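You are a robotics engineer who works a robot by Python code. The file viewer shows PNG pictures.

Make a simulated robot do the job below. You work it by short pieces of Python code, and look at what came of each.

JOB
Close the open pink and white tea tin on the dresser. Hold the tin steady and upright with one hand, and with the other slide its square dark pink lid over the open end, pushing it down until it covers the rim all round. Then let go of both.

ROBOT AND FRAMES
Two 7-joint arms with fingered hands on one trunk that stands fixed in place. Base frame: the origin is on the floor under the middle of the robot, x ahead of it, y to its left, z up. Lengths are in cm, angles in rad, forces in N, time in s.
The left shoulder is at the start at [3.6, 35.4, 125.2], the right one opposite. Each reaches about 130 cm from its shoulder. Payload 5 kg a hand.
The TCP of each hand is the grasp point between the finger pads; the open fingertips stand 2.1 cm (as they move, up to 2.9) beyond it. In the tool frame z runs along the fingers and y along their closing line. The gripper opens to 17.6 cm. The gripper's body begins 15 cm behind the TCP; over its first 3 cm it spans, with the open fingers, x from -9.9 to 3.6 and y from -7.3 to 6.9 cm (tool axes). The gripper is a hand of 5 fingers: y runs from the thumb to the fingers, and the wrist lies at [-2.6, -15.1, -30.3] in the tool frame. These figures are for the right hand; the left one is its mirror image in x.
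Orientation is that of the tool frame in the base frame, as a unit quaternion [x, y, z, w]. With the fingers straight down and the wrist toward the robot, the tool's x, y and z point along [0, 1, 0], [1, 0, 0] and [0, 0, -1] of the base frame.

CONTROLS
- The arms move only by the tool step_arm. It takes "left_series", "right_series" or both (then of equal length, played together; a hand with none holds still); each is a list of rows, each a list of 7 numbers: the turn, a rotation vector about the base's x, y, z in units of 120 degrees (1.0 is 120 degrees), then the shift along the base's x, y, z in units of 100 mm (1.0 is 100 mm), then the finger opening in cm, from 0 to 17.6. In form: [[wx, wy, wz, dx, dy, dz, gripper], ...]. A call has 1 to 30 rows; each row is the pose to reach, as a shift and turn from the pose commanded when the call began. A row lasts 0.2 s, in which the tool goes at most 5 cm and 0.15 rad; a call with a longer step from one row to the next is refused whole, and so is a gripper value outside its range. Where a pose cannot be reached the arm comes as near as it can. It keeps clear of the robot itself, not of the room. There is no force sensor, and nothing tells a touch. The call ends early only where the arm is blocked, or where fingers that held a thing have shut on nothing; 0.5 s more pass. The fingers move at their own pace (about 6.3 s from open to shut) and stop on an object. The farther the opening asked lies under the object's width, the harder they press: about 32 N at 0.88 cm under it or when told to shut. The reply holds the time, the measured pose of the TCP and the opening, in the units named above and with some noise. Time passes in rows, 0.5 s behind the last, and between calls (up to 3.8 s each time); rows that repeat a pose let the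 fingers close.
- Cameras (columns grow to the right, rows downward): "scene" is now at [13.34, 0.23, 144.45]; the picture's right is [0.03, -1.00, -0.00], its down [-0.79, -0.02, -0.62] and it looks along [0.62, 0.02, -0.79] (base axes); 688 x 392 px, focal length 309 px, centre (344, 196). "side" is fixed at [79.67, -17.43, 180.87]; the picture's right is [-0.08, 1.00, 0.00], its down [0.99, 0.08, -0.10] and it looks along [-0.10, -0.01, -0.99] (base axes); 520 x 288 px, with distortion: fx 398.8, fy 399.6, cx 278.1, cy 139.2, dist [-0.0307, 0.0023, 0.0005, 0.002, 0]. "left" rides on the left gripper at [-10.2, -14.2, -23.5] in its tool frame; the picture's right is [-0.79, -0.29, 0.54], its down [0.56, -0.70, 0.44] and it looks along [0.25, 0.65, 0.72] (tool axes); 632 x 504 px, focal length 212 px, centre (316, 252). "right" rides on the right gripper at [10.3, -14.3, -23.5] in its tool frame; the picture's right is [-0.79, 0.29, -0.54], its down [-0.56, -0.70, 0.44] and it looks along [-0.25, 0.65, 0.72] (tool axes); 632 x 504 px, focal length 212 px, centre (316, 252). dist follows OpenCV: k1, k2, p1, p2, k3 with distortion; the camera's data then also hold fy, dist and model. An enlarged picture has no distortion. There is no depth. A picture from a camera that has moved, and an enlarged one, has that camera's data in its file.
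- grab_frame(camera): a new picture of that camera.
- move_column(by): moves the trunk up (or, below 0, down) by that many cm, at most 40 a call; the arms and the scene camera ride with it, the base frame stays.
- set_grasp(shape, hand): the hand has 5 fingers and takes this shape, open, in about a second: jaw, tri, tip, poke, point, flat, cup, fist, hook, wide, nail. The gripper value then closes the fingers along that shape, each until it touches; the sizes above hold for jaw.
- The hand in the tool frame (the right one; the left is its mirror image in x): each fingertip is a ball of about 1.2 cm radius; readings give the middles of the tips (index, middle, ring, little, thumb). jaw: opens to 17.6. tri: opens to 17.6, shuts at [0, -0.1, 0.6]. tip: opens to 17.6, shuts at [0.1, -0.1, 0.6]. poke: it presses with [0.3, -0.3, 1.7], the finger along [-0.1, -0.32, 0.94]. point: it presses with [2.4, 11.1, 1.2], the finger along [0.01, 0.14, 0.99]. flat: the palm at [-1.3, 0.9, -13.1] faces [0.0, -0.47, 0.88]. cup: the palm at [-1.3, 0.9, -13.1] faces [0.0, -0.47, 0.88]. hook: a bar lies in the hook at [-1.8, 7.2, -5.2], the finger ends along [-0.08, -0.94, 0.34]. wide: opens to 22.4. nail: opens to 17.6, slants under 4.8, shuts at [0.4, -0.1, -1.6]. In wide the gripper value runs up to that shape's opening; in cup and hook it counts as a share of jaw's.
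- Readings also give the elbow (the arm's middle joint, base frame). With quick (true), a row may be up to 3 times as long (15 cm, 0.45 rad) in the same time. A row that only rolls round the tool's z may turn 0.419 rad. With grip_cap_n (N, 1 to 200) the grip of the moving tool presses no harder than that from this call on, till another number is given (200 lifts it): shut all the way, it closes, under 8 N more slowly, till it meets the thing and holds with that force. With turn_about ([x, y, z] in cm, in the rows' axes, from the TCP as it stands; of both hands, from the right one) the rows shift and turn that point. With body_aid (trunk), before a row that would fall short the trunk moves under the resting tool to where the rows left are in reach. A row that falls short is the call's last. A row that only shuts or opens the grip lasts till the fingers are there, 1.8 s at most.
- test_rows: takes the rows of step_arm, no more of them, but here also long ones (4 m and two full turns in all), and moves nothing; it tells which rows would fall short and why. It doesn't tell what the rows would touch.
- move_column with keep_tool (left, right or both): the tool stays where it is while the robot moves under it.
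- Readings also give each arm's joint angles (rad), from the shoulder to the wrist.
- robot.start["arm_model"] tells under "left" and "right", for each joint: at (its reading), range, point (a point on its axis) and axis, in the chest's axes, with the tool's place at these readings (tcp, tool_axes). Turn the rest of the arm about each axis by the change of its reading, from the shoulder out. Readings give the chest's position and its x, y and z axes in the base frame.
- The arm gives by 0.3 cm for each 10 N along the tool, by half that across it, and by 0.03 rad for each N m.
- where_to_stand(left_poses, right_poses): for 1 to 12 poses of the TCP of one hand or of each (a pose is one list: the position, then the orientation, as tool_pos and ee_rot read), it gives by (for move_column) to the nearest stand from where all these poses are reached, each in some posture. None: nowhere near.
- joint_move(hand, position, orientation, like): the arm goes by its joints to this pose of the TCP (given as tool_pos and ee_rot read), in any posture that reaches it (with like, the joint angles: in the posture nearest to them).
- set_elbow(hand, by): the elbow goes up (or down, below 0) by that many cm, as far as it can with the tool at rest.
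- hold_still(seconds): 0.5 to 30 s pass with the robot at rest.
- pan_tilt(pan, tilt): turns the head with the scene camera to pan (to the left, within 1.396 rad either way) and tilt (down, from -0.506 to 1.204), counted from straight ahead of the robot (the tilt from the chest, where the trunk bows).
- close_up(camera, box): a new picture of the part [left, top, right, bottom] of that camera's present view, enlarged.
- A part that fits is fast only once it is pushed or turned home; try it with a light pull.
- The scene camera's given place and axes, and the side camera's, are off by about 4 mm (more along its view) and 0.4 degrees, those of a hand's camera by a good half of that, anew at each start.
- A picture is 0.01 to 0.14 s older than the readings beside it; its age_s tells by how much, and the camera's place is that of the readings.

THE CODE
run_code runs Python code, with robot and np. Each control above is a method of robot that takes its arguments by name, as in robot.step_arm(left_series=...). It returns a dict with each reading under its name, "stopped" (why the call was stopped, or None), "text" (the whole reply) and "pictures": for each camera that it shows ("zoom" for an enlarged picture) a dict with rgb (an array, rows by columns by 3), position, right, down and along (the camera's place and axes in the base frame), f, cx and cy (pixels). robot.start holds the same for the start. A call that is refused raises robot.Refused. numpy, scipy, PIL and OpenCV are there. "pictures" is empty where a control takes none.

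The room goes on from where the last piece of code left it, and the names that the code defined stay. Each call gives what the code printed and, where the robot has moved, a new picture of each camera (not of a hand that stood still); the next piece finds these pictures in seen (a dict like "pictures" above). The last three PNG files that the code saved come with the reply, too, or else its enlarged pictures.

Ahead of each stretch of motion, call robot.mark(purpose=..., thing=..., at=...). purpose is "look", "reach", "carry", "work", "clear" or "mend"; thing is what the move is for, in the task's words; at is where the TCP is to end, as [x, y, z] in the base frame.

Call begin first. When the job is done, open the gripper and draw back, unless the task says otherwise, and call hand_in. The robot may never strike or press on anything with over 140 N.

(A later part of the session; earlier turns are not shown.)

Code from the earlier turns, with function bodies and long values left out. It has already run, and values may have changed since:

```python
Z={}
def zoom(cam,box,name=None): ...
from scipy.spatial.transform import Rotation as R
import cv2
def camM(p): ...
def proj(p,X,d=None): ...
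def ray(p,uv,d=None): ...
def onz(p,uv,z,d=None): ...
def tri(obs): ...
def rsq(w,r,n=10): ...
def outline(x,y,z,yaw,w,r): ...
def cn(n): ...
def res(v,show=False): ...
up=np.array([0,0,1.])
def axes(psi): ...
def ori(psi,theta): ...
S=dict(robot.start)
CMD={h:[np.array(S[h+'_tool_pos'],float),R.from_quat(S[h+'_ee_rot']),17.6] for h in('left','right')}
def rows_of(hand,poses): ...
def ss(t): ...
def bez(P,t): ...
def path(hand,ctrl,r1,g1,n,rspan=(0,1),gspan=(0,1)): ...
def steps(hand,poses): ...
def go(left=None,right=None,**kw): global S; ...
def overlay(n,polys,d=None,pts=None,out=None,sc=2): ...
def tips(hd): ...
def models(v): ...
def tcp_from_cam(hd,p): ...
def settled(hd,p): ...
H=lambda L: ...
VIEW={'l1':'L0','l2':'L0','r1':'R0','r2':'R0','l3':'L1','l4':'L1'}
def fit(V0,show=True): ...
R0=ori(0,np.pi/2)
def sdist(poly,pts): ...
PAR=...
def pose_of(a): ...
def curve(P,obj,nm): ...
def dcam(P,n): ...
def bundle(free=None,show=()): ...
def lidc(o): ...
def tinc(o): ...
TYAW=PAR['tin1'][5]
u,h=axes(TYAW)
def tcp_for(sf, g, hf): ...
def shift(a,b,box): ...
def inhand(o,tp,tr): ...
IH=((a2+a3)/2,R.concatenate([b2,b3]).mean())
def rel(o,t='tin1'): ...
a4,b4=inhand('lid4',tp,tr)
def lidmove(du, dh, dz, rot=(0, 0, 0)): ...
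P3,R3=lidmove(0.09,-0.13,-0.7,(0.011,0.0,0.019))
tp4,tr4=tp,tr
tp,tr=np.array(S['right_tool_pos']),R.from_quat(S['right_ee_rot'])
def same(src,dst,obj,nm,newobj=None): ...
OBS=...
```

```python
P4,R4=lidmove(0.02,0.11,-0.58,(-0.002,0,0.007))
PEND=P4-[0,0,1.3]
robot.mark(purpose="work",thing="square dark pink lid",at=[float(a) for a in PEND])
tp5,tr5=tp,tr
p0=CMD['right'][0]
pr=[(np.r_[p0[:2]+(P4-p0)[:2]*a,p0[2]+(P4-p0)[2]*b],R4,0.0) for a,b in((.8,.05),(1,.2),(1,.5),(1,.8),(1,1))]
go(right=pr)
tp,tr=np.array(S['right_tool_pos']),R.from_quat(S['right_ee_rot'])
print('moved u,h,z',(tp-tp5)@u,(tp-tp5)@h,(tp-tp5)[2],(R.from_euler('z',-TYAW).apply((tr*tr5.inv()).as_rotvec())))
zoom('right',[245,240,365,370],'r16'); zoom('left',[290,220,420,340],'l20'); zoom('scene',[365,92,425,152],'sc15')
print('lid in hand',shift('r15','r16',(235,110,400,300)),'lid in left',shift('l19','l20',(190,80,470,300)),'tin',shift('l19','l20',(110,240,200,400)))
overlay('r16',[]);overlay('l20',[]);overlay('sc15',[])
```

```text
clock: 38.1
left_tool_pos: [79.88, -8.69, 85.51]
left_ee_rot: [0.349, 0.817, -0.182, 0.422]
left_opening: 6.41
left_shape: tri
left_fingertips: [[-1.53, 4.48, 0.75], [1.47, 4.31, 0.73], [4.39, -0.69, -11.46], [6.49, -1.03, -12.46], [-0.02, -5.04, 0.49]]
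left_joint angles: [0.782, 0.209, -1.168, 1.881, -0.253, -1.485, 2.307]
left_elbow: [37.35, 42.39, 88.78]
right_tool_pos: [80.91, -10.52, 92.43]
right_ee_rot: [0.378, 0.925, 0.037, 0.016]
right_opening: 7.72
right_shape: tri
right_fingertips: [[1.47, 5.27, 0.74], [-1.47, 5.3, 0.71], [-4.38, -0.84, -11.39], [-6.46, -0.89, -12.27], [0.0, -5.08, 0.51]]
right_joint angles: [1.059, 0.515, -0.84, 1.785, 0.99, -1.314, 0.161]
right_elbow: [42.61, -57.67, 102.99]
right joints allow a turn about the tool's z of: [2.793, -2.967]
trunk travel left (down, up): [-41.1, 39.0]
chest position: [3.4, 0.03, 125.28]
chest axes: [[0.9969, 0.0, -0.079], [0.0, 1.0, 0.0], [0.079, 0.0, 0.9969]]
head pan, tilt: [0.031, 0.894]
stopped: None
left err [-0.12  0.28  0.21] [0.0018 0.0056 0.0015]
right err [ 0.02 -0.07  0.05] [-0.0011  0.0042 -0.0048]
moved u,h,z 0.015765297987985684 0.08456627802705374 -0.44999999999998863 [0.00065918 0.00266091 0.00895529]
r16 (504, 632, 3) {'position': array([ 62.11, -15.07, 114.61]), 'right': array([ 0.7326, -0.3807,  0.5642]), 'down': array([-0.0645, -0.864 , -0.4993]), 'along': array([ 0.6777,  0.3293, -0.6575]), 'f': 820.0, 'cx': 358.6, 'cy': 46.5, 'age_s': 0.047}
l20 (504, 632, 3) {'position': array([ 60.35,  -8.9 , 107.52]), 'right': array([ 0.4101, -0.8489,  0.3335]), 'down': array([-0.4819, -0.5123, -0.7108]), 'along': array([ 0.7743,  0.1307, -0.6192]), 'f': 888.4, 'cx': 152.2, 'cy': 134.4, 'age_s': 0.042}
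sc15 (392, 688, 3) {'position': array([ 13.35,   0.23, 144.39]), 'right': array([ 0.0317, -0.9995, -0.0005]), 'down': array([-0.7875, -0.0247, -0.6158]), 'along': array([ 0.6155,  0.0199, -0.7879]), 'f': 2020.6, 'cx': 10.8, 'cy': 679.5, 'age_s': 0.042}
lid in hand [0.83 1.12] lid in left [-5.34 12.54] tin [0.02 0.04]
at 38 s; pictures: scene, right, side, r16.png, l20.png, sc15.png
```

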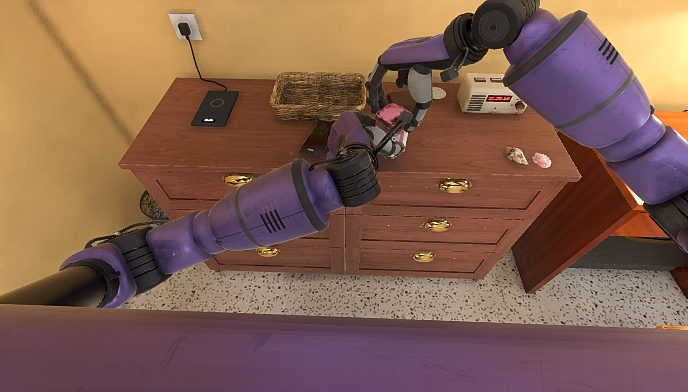

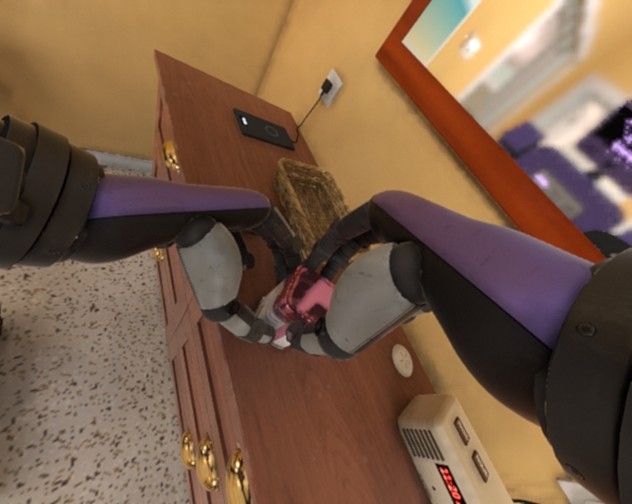

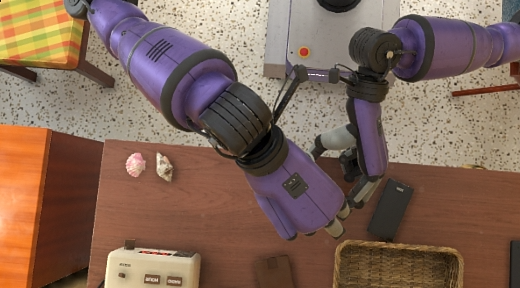

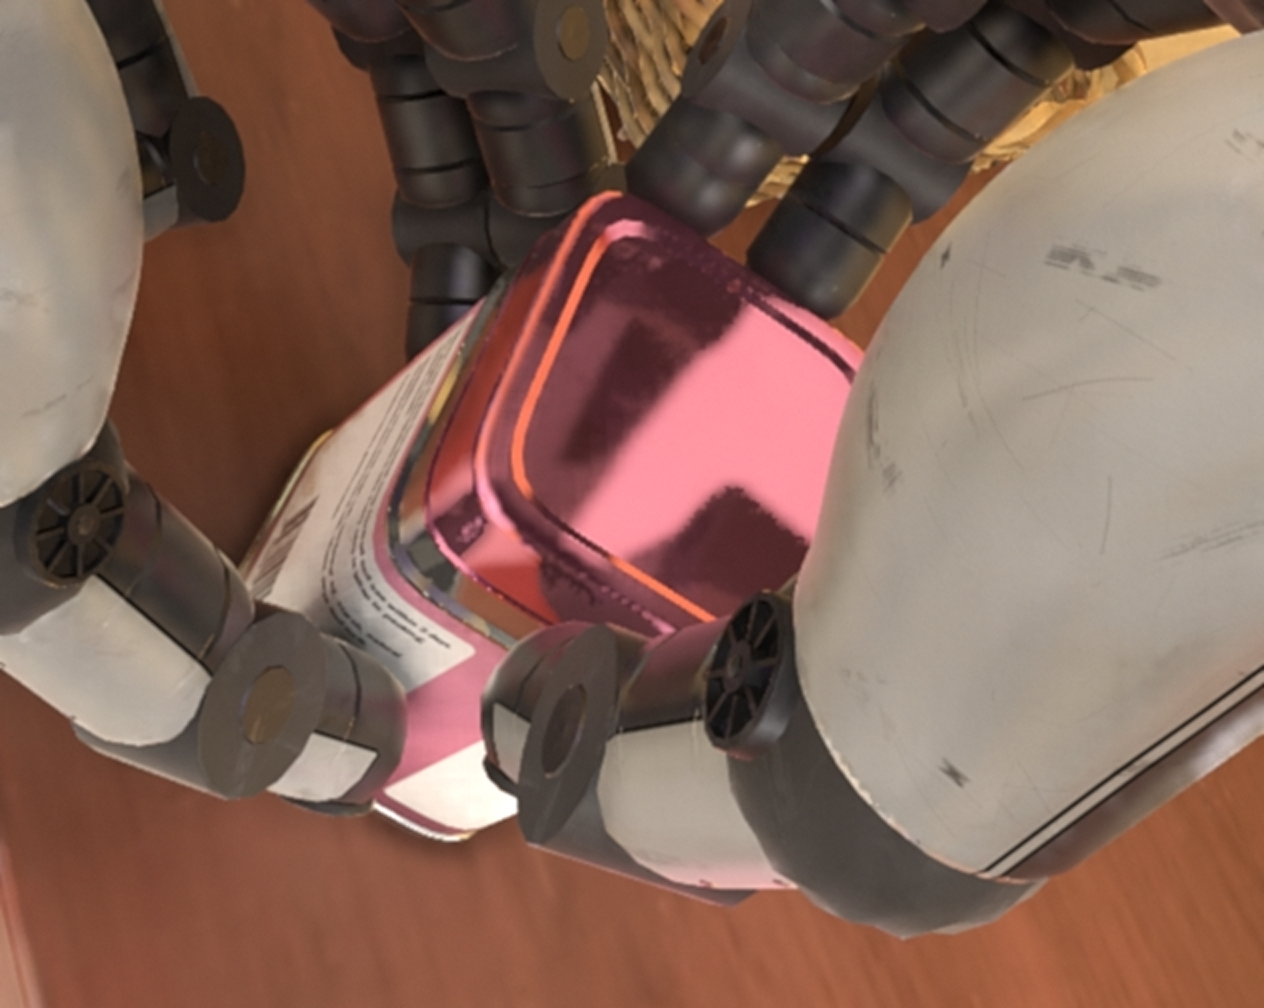

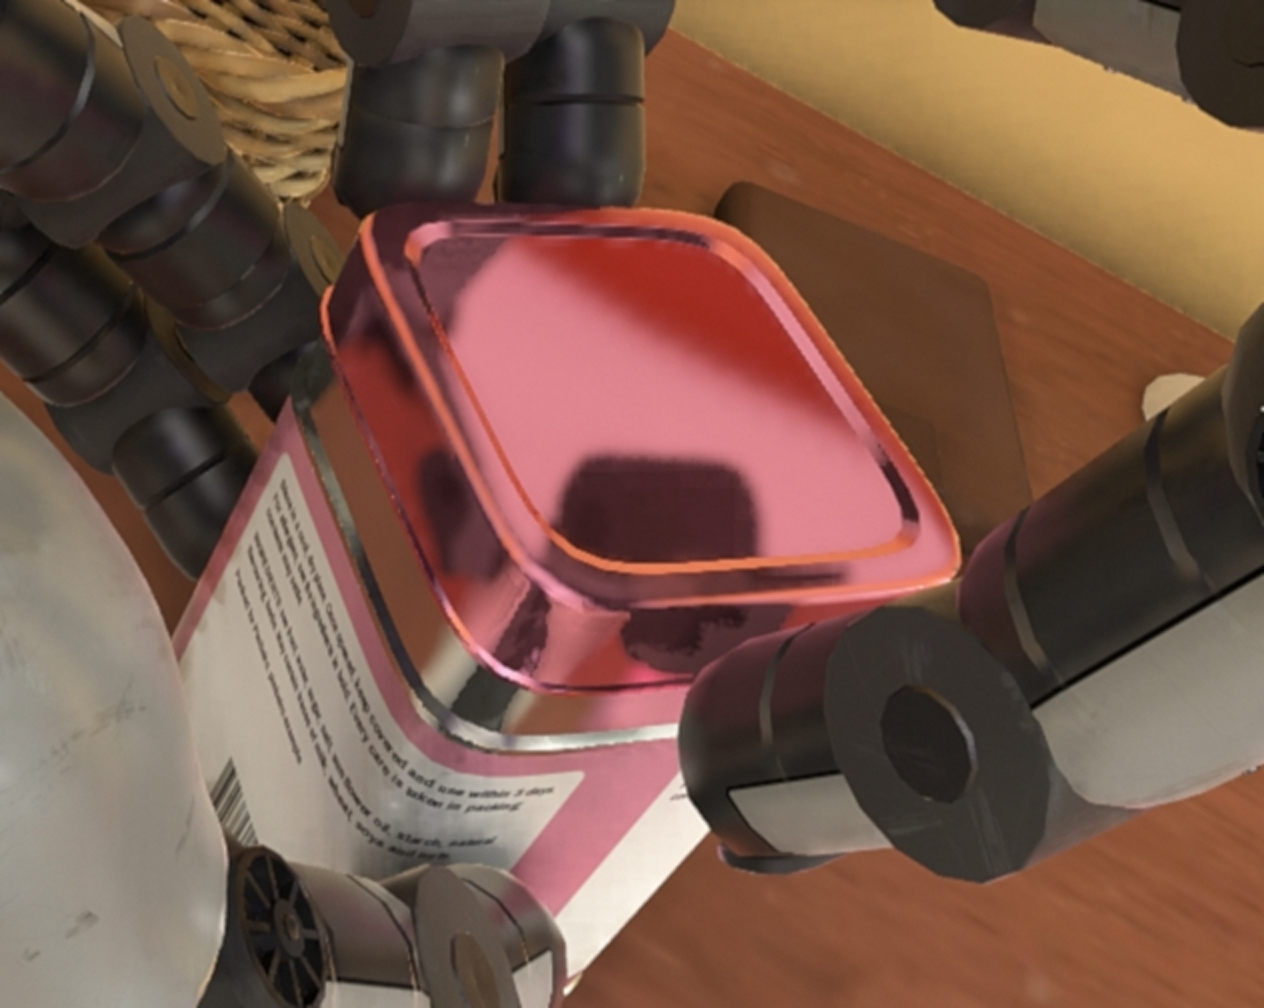

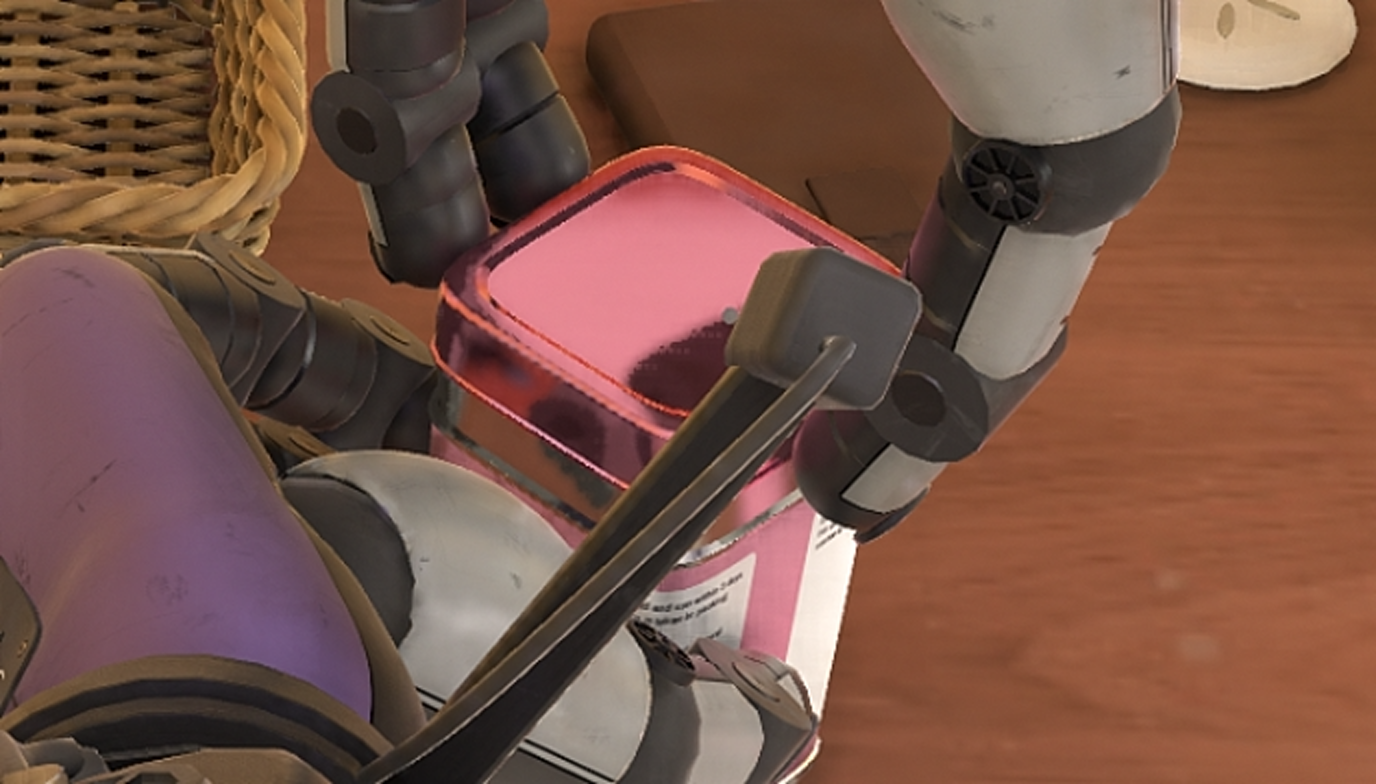

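```python
OBS+=same('l18','l20','tin1','rim')+same('l18','l20','tin1','bead')+same('sc13','sc15','tin1','rim')+same('sc13','sc15','tin1','bead')
def track(a,b,pts,box,mask=None):
    # homography by ECC from picture a to b within a box
    f=lambda n:cv2.GaussianBlur(Z[n]['rgb'][...,0].astype(np.float32),(0,0),1.0)
    return None
OBS+=[('r16','lid6','lt',H([(610,191),(590,202),(720,252),(840,336),(860,352),(554,258),(517,338),(483,423),(477,493),(505,533),(581,586),(641,625)])),
('r16','lid6','lb',H([(537,242),(504,303),(470,378),(436,458),(425,513),(442,555),(494,594),(540,623)])),
('r16','tin1','bead',H([(482,300),(453,365),(423,430),(389,506),(389,551),(417,591),(465,625),(502,648)])),
('r16','tin1','base',H([(318,438),(291,478),(261,533),(241,570),(378,808),(420,832),(457,841)])),
('l20','lid6','lt',H([(388,206),(440,202),(520,204),(600,207),(675,210),(735,228),(778,264),(830,337),(888,422),(940,502),(961,550),(850,597),(750,603),(660,610),(590,610),(535,582),(502,542),(452,445),(408,347),(368,262),(360,230)])),
('l20','lid6','lb',H([(327,292),(321,320),(341,380),(376,474),(411,560),(447,628),(491,671),(540,692),(600,695),(680,686)])),
('sc15','lid6','lt',H([(668,145),(625,156),(567,192),(507,227),(456,262),(440,288),(462,315),(530,362),(600,410),(650,435),(712,155),(772,190),(832,228),(890,265)])),
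('sc15','lid6','lb',H([(431,348),(447,373),(500,411),(560,452),(620,492)]))]
VIEW.update(r16='R7',l20='L5',sc15='S5')
PAR['lid6']=PAR['lid5']+[0,0,-.5,0,0,0]
bundle(free=['lid6','R7'],show=('r16','l20','sc15')); d6=rel('lid6')
overlay('l20',lidc('lid6')+tinc('tin1')[:2],dcam(PAR,'l20'))
```

```text
l20 tin1 rim [ 1.1 -1.5 -0.7 -0.4  1.1 -2.1 -1.2 -1.7 -0.6  0. ]
l20 tin1 bead [-0.6 -0.8  1.2  1.2  1.8  0.   0.9  1.2]
sc15 tin1 rim [ 0.4 -1.  -1.5 -0.8 -1.5]
sc15 tin1 bead [ 0.5  1.3  1.6  1.4 -0.3  1.6  2.5]
r16 lid6 lt [ 1.5 -0.4 -0.1 -0.4 -0.6  1.1  1.1 -1.4  0.1  0.   1.5  2.2]
r16 lid6 lb [ 0.1  0.4 -0.6 -2.6 -1.   0.2 -0.3  0.1]
r16 tin1 bead [ 1.6  0.1 -0.8 -0.8  1.1  0.3  1.1  1.2]
r16 tin1 base [ 1.6  0.1 -0.  -0.2 -3.4 -3.2  0.2]
l20 lid6 lt [-0.8 -0.5  0.1  0.2  0.2  0.1 -0.2  0.4  0.6 -0.4 -0.  -0.  -1.  -1.1 -0.5 -1.1 -2.  -0.5 -1.  -0.7  1.3]
l20 lid6 lb [ 0.  -0.8  0.1  2.3  2.9  0.9  0.4 -0.2  0.9  0.5]
sc15 lid6 lt [ 0.5 -0.3 -0.5  0.4 -0.5  1.3 -0.4  0.8  1.9 -0.6  0.8  1.   0.2 -0.8]
sc15 lid6 lb [ 0.8 -1.1 -0.5  0.1  0.3]
lid6 [ 81.19  -10.717  90.901  -0.014  -0.01    0.769] +- [0.045 0.013 0.034 0.004 0.004 0.006]
R7 [ 0.056 -0.049 -0.085  0.003  0.     0.   ] +- [0.052 0.051 0.075 0.002 0.002 0.002]
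lid rel. rim (u,-h,up) [-0.026 -0.069 -0.372] rot [-0.0126 -0.0007  0.0005]
at 38 s; pictures: l20.png
```

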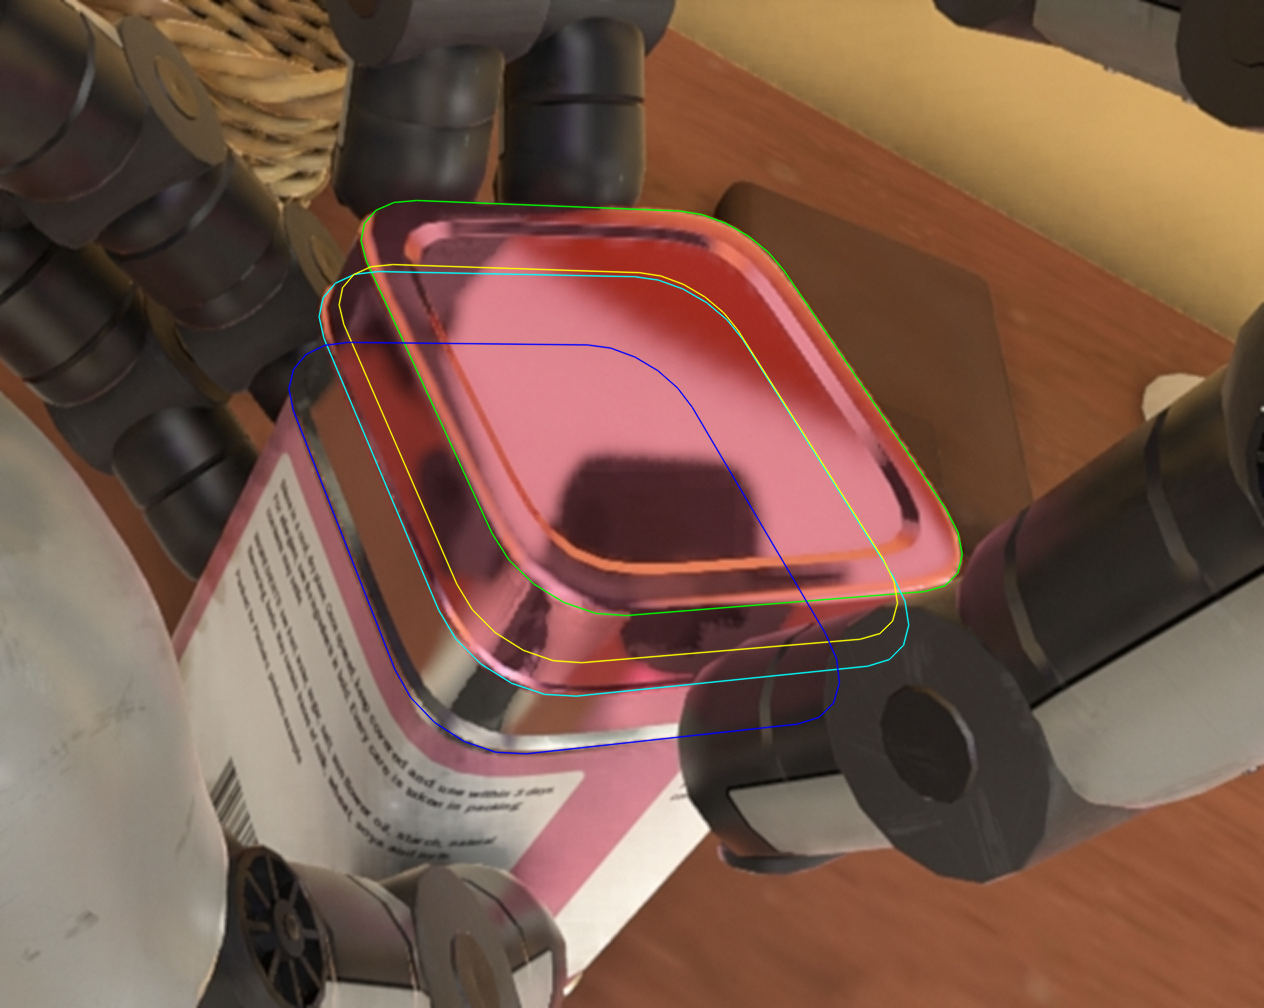

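```python
P5,R5=lidmove(0.0,0.05,-1.35,(-0.006,0,0))
robot.mark(purpose="work",thing="square dark pink lid",at=[float(a) for a in P5])
tp6,tr6=tp,tr
go(right=path('right',[P5],R5,0.0,8),grip_cap_n=22)
tp,tr=np.array(S['right_tool_pos']),R.from_quat(S['right_ee_rot'])
print('moved u,h,z',(tp-tp6)@u,(tp-tp6)@h,(tp-tp6)[2],(R.from_euler('z',-TYAW).apply((tr*tr6.inv()).as_rotvec())))
zoom('right',[245,240,365,370],'r17'); zoom('left',[290,220,420,340],'l21'); zoom('scene',[365,92,425,152],'sc16')
print('lid in hand',shift('r16','r17',(235,110,400,300)),'lid in left',shift('l20','l21',(170,90,480,340)),'tin',shift('l20','l21',(110,240,200,400)))
overlay('r17',[]);overlay('l21',[]);overlay('sc16',[])
```

```text
clock: 39.8
left_tool_pos: [79.91, -8.69, 85.51]
left_ee_rot: [0.35, 0.816, -0.181, 0.422]
left_opening: 6.41
left_shape: tri
left_fingertips: [[-1.46, 4.48, 0.67], [1.47, 4.31, 0.73], [4.39, -0.69, -11.46], [6.49, -1.03, -12.46], [-0.02, -4.91, 0.57]]
left_joint angles: [0.782, 0.209, -1.168, 1.88, -0.253, -1.485, 2.307]
left_elbow: [37.28, 42.47, 88.85]
right_tool_pos: [81.05, -10.68, 91.43]
right_ee_rot: [0.377, 0.925, 0.04, 0.02]
right_opening: 7.62
right_shape: tri
right_fingertips: [[1.46, 5.15, 0.76], [-1.53, 5.23, 0.57], [-4.36, -0.71, -11.43], [-6.46, -0.89, -12.27], [0.04, -5.04, 0.43]]
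right_joint angles: [1.045, 0.518, -0.843, 1.787, 0.976, -1.297, 0.154]
right_elbow: [42.11, -57.71, 102.44]
right joints allow a turn about the tool's z of: [1.396, -2.967]
trunk travel left (down, up): [-41.1, 39.0]
chest position: [3.37, 0.03, 125.29]
chest axes: [[0.9969, 0.0, -0.0787], [0.0, 1.0, 0.0], [0.0787, 0.0, 0.9969]]
head pan, tilt: [0.031, 0.894]
stopped: None
left err [-0.09  0.28  0.21] [ 0.0039  0.0037 -0.    ]
right err [ 0.13 -0.2   0.41] [ 0.0057 -0.0014 -0.0032]
moved u,h,z -0.010075143719922562 0.21236405411232642 -1.0 [-0.0049587  -0.00874929  0.0016501 ]
r17 (504, 632, 3) {'position': array([ 62.03, -15.11, 113.53]), 'right': array([ 0.7299, -0.3795,  0.5684]), 'down': array([-0.06  , -0.864 , -0.4999]), 'along': array([ 0.6809,  0.3307, -0.6535]), 'f': 820.0, 'cx': 358.6, 'cy': 46.5, 'age_s': 0.049}
l21 (504, 632, 3) {'position': array([ 60.37,  -8.91, 107.51]), 'right': array([ 0.4105, -0.8487,  0.3336]), 'down': array([-0.4812, -0.5125, -0.7112]), 'along': array([ 0.7745,  0.1314, -0.6187]), 'f': 888.4, 'cx': 152.2, 'cy': 134.4, 'age_s': 0.043}
sc16 (392, 688, 3) {'position': array([ 13.3 ,   0.23, 144.41]), 'right': array([ 0.0317, -0.9995, -0.0005]), 'down': array([-0.7873, -0.0247, -0.616 ]), 'along': array([ 0.6157,  0.0199, -0.7877]), 'f': 2020.6, 'cx': 10.8, 'cy': 679.5, 'age_s': 0.043}
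lid in hand [-0.1  -2.44] lid in left [-13.62  18.41] tin [ 0.21 -0.37]
at 40 s; pictures: scene, right, side, r17.png, l21.png, sc16.png
```

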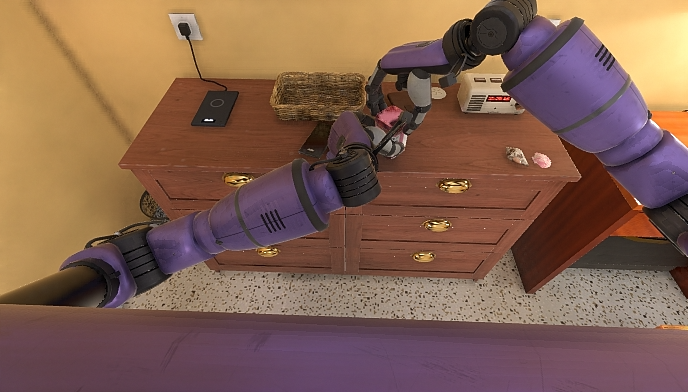

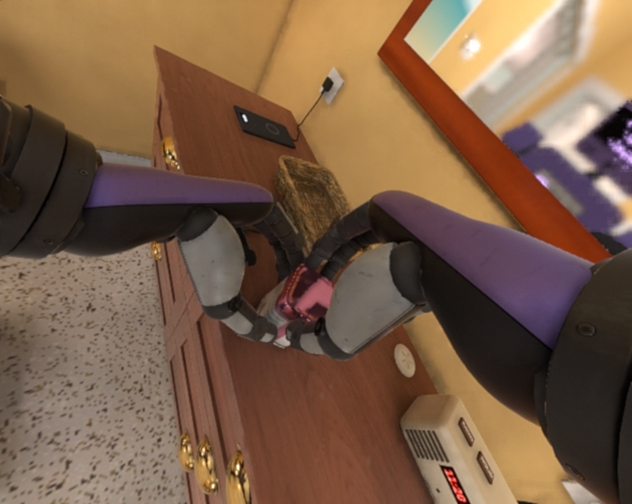

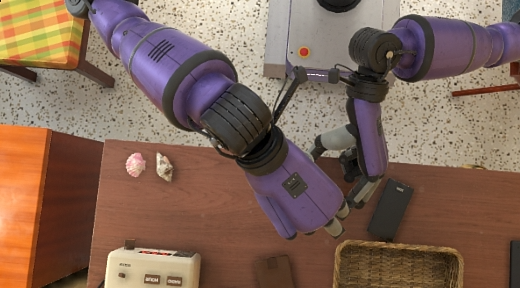

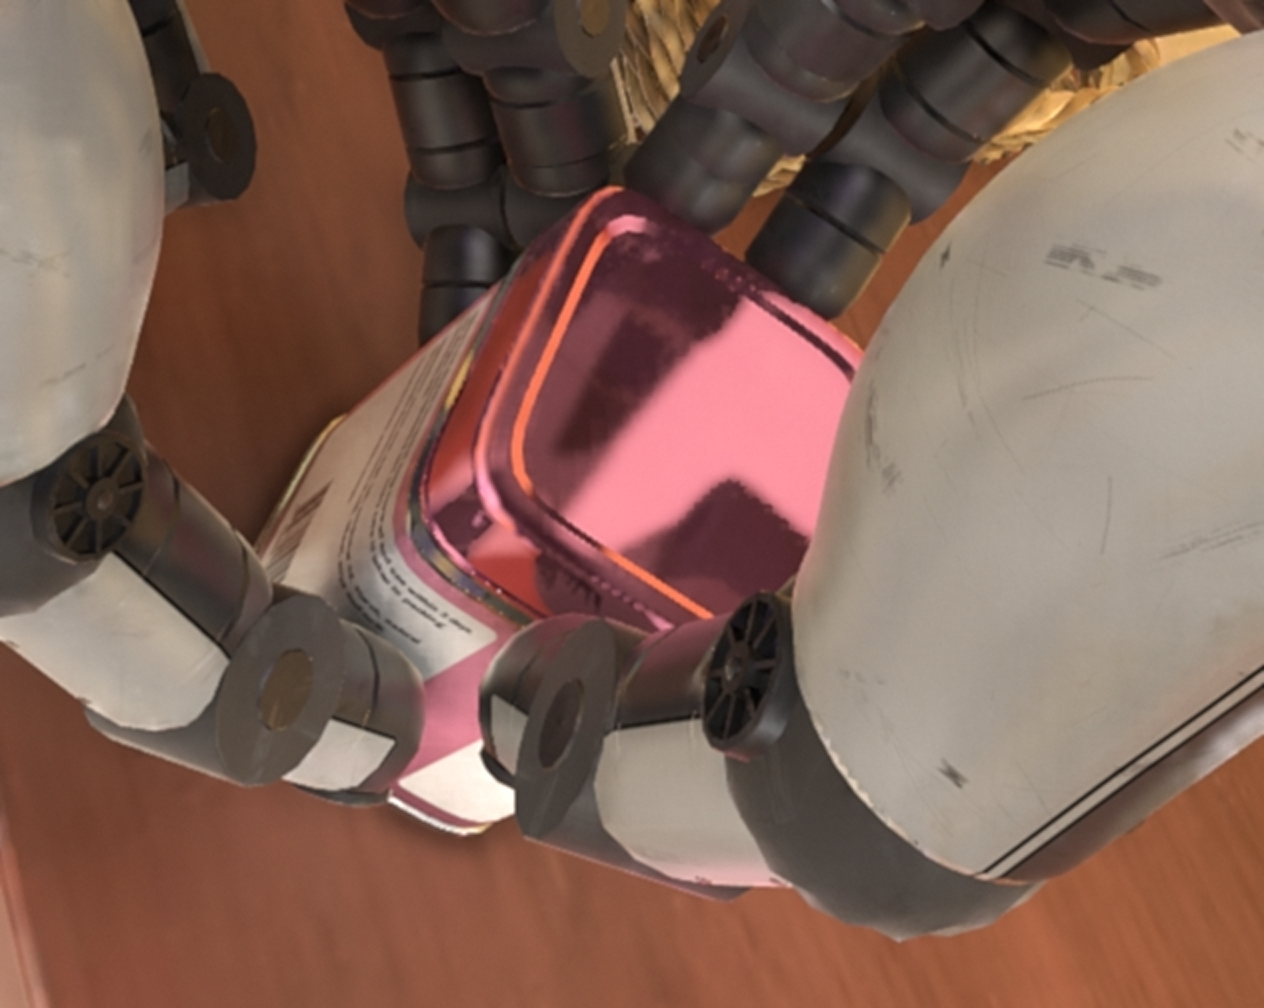

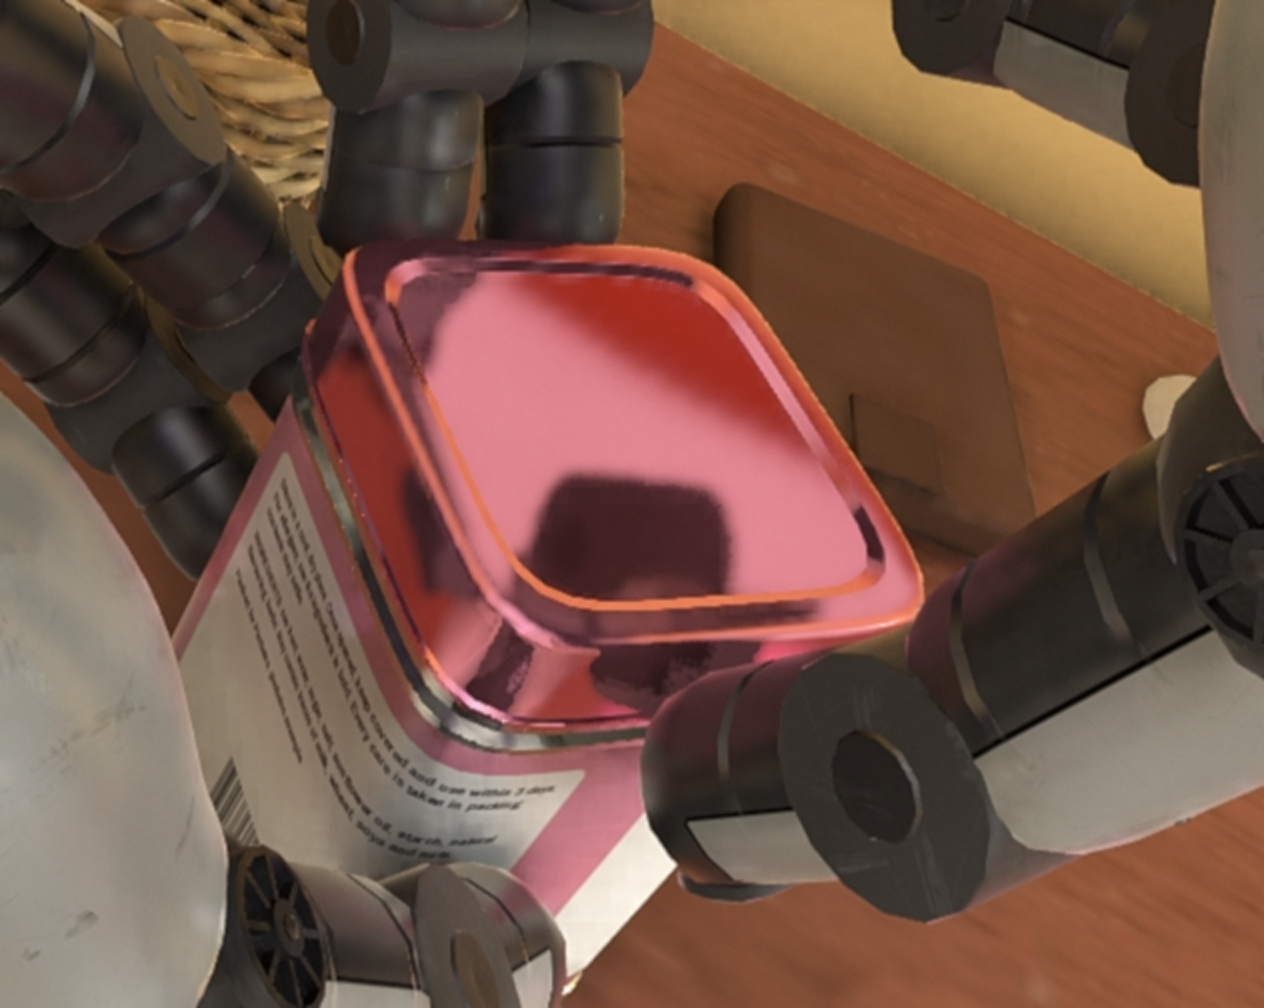

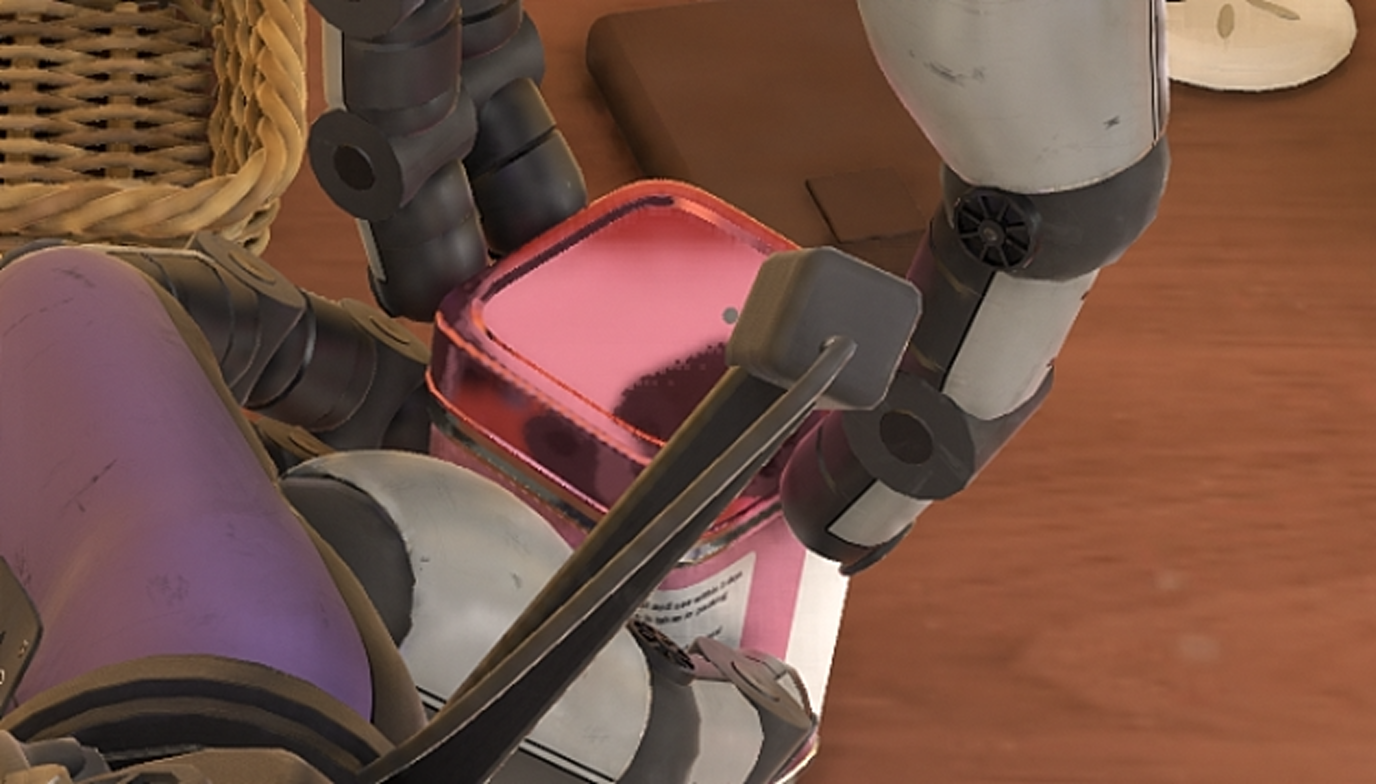

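```python
def lidfit(name,ln,sn,dl,ds):
    # lid outline points of l20/sc15 shifted by the measured picture shifts
    global OBS
    for src,dst,d in(('l20',ln,dl),('sc15',sn,ds)):
        for nm in('lt','lb'):
            OBS+=[(dst,name,m,[(a+d[0],b+d[1]) for a,b in p]) for n,o,m,p in OBS if n==src and o=='lid6' and m==nm]
c6=PAR['lid6'][:3]+[0,0,1.6]
print('px per cm down: left',proj(Z['l20'],c6-[0,0,1])-proj(Z['l20'],c6),'scene',proj(Z['sc15'],c6-[0,0,1])-proj(Z['sc15'],c6))
P6,R6=lidmove(0.0,-0.05,-0.8,(0,0.004,0))
robot.mark(purpose="work",thing="square dark pink lid",at=[float(a) for a in P6])
tp7,tr7=tp,tr
go(right=path('right',[P6],R6,0.0,6),grip_cap_n=32)
tp,tr=np.array(S['right_tool_pos']),R.from_quat(S['right_ee_rot'])
print('moved u,h,z',(tp-tp7)@u,(tp-tp7)@h,(tp-tp7)[2],(R.from_euler('z',-TYAW).apply((tr*tr7.inv()).as_rotvec())))
zoom('right',[245,240,365,370],'r18'); zoom('left',[290,220,420,340],'l22'); zoom('scene',[365,92,425,152],'sc17')
print('lid in hand',shift('r17','r18',(235,110,400,300)),'lid in left',shift('l21','l22',(160,110,470,350)),'tin',shift('l21','l22',(100,260,190,420)))
overlay('r18',[]);overlay('l22',[]);overlay('sc17',[])
```

```text
px per cm down: left [[-15.77415155  23.13966374]] scene [[-3.03347475 19.87570141]]
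clock: 41.1
left_tool_pos: [79.9, -8.68, 85.51]
left_ee_rot: [0.35, 0.816, -0.181, 0.422]
left_opening: 6.41
left_shape: tri
left_fingertips: [[-1.46, 4.48, 0.67], [1.47, 4.31, 0.73], [4.39, -0.69, -11.46], [6.49, -1.03, -12.46], [-0.02, -4.91, 0.57]]
left_joint angles: [0.782, 0.209, -1.168, 1.878, -0.253, -1.484, 2.307]
left_elbow: [37.28, 42.47, 88.85]
right_tool_pos: [80.87, -10.61, 91.34]
right_ee_rot: [0.376, 0.926, 0.038, 0.023]
right_opening: 7.54
right_shape: tri
right_fingertips: [[1.46, 5.15, 0.76], [-1.64, 5.22, 0.58], [-4.47, -0.83, -11.32], [-6.46, -0.89, -12.27], [0.04, -5.04, 0.43]]
right_joint angles: [1.044, 0.517, -0.846, 1.789, 0.969, -1.297, 0.154]
right_elbow: [42.11, -57.71, 102.44]
right joints allow a turn about the tool's z of: [1.396, -2.967]
trunk travel left (down, up): [-41.1, 39.0]
chest position: [3.33, -0.09, 125.27]
chest axes: [[0.997, 0.0, -0.078], [0.0, 1.0, 0.0], [0.078, 0.0, 0.997]]
head pan, tilt: [0.031, 0.894]
stopped: None
left err [-0.1   0.29  0.21] [ 0.0039  0.0037 -0.    ]
right err [-0.02 -0.17  1.12] [ 0.0024 -0.0084 -0.0009]
moved u,h,z -0.08115446452939715 -0.17525396682227823 -0.09000000000000341 [-0.00721074  0.00127589  0.00228334]
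r18 (504, 632, 3) {'position': array([ 61.89, -14.94, 113.32]), 'right': array([ 0.7278, -0.3753,  0.5741]), 'down': array([-0.0575, -0.8674, -0.4942]), 'along': array([ 0.6835,  0.3267, -0.6528]), 'f': 820.0, 'cx': 358.6, 'cy': 46.5, 'age_s': 0.049}
l22 (504, 632, 3) {'position': array([ 60.35,  -8.92, 107.5 ]), 'right': array([ 0.4105, -0.8487,  0.3335]), 'down': array([-0.4809, -0.5124, -0.7114]), 'along': array([ 0.7747,  0.1316, -0.6185]), 'f': 888.4, 'cx': 152.2, 'cy': 134.4, 'age_s': 0.044}
sc17 (392, 688, 3) {'position': array([ 13.21,   0.24, 144.42]), 'right': array([ 0.0317, -0.9995, -0.0004]), 'down': array([-0.7869, -0.0247, -0.6166]), 'along': array([ 0.6162,  0.0199, -0.7873]), 'f': 2020.6, 'cx': 10.8, 'cy': 679.5, 'age_s': 0.044}
lid in hand [ 1.62 -0.46] lid in left [-2.74  3.06] tin [ 0.01 -0.26]
at 41 s; pictures: scene, side, r18.png, l22.png, sc17.png
```

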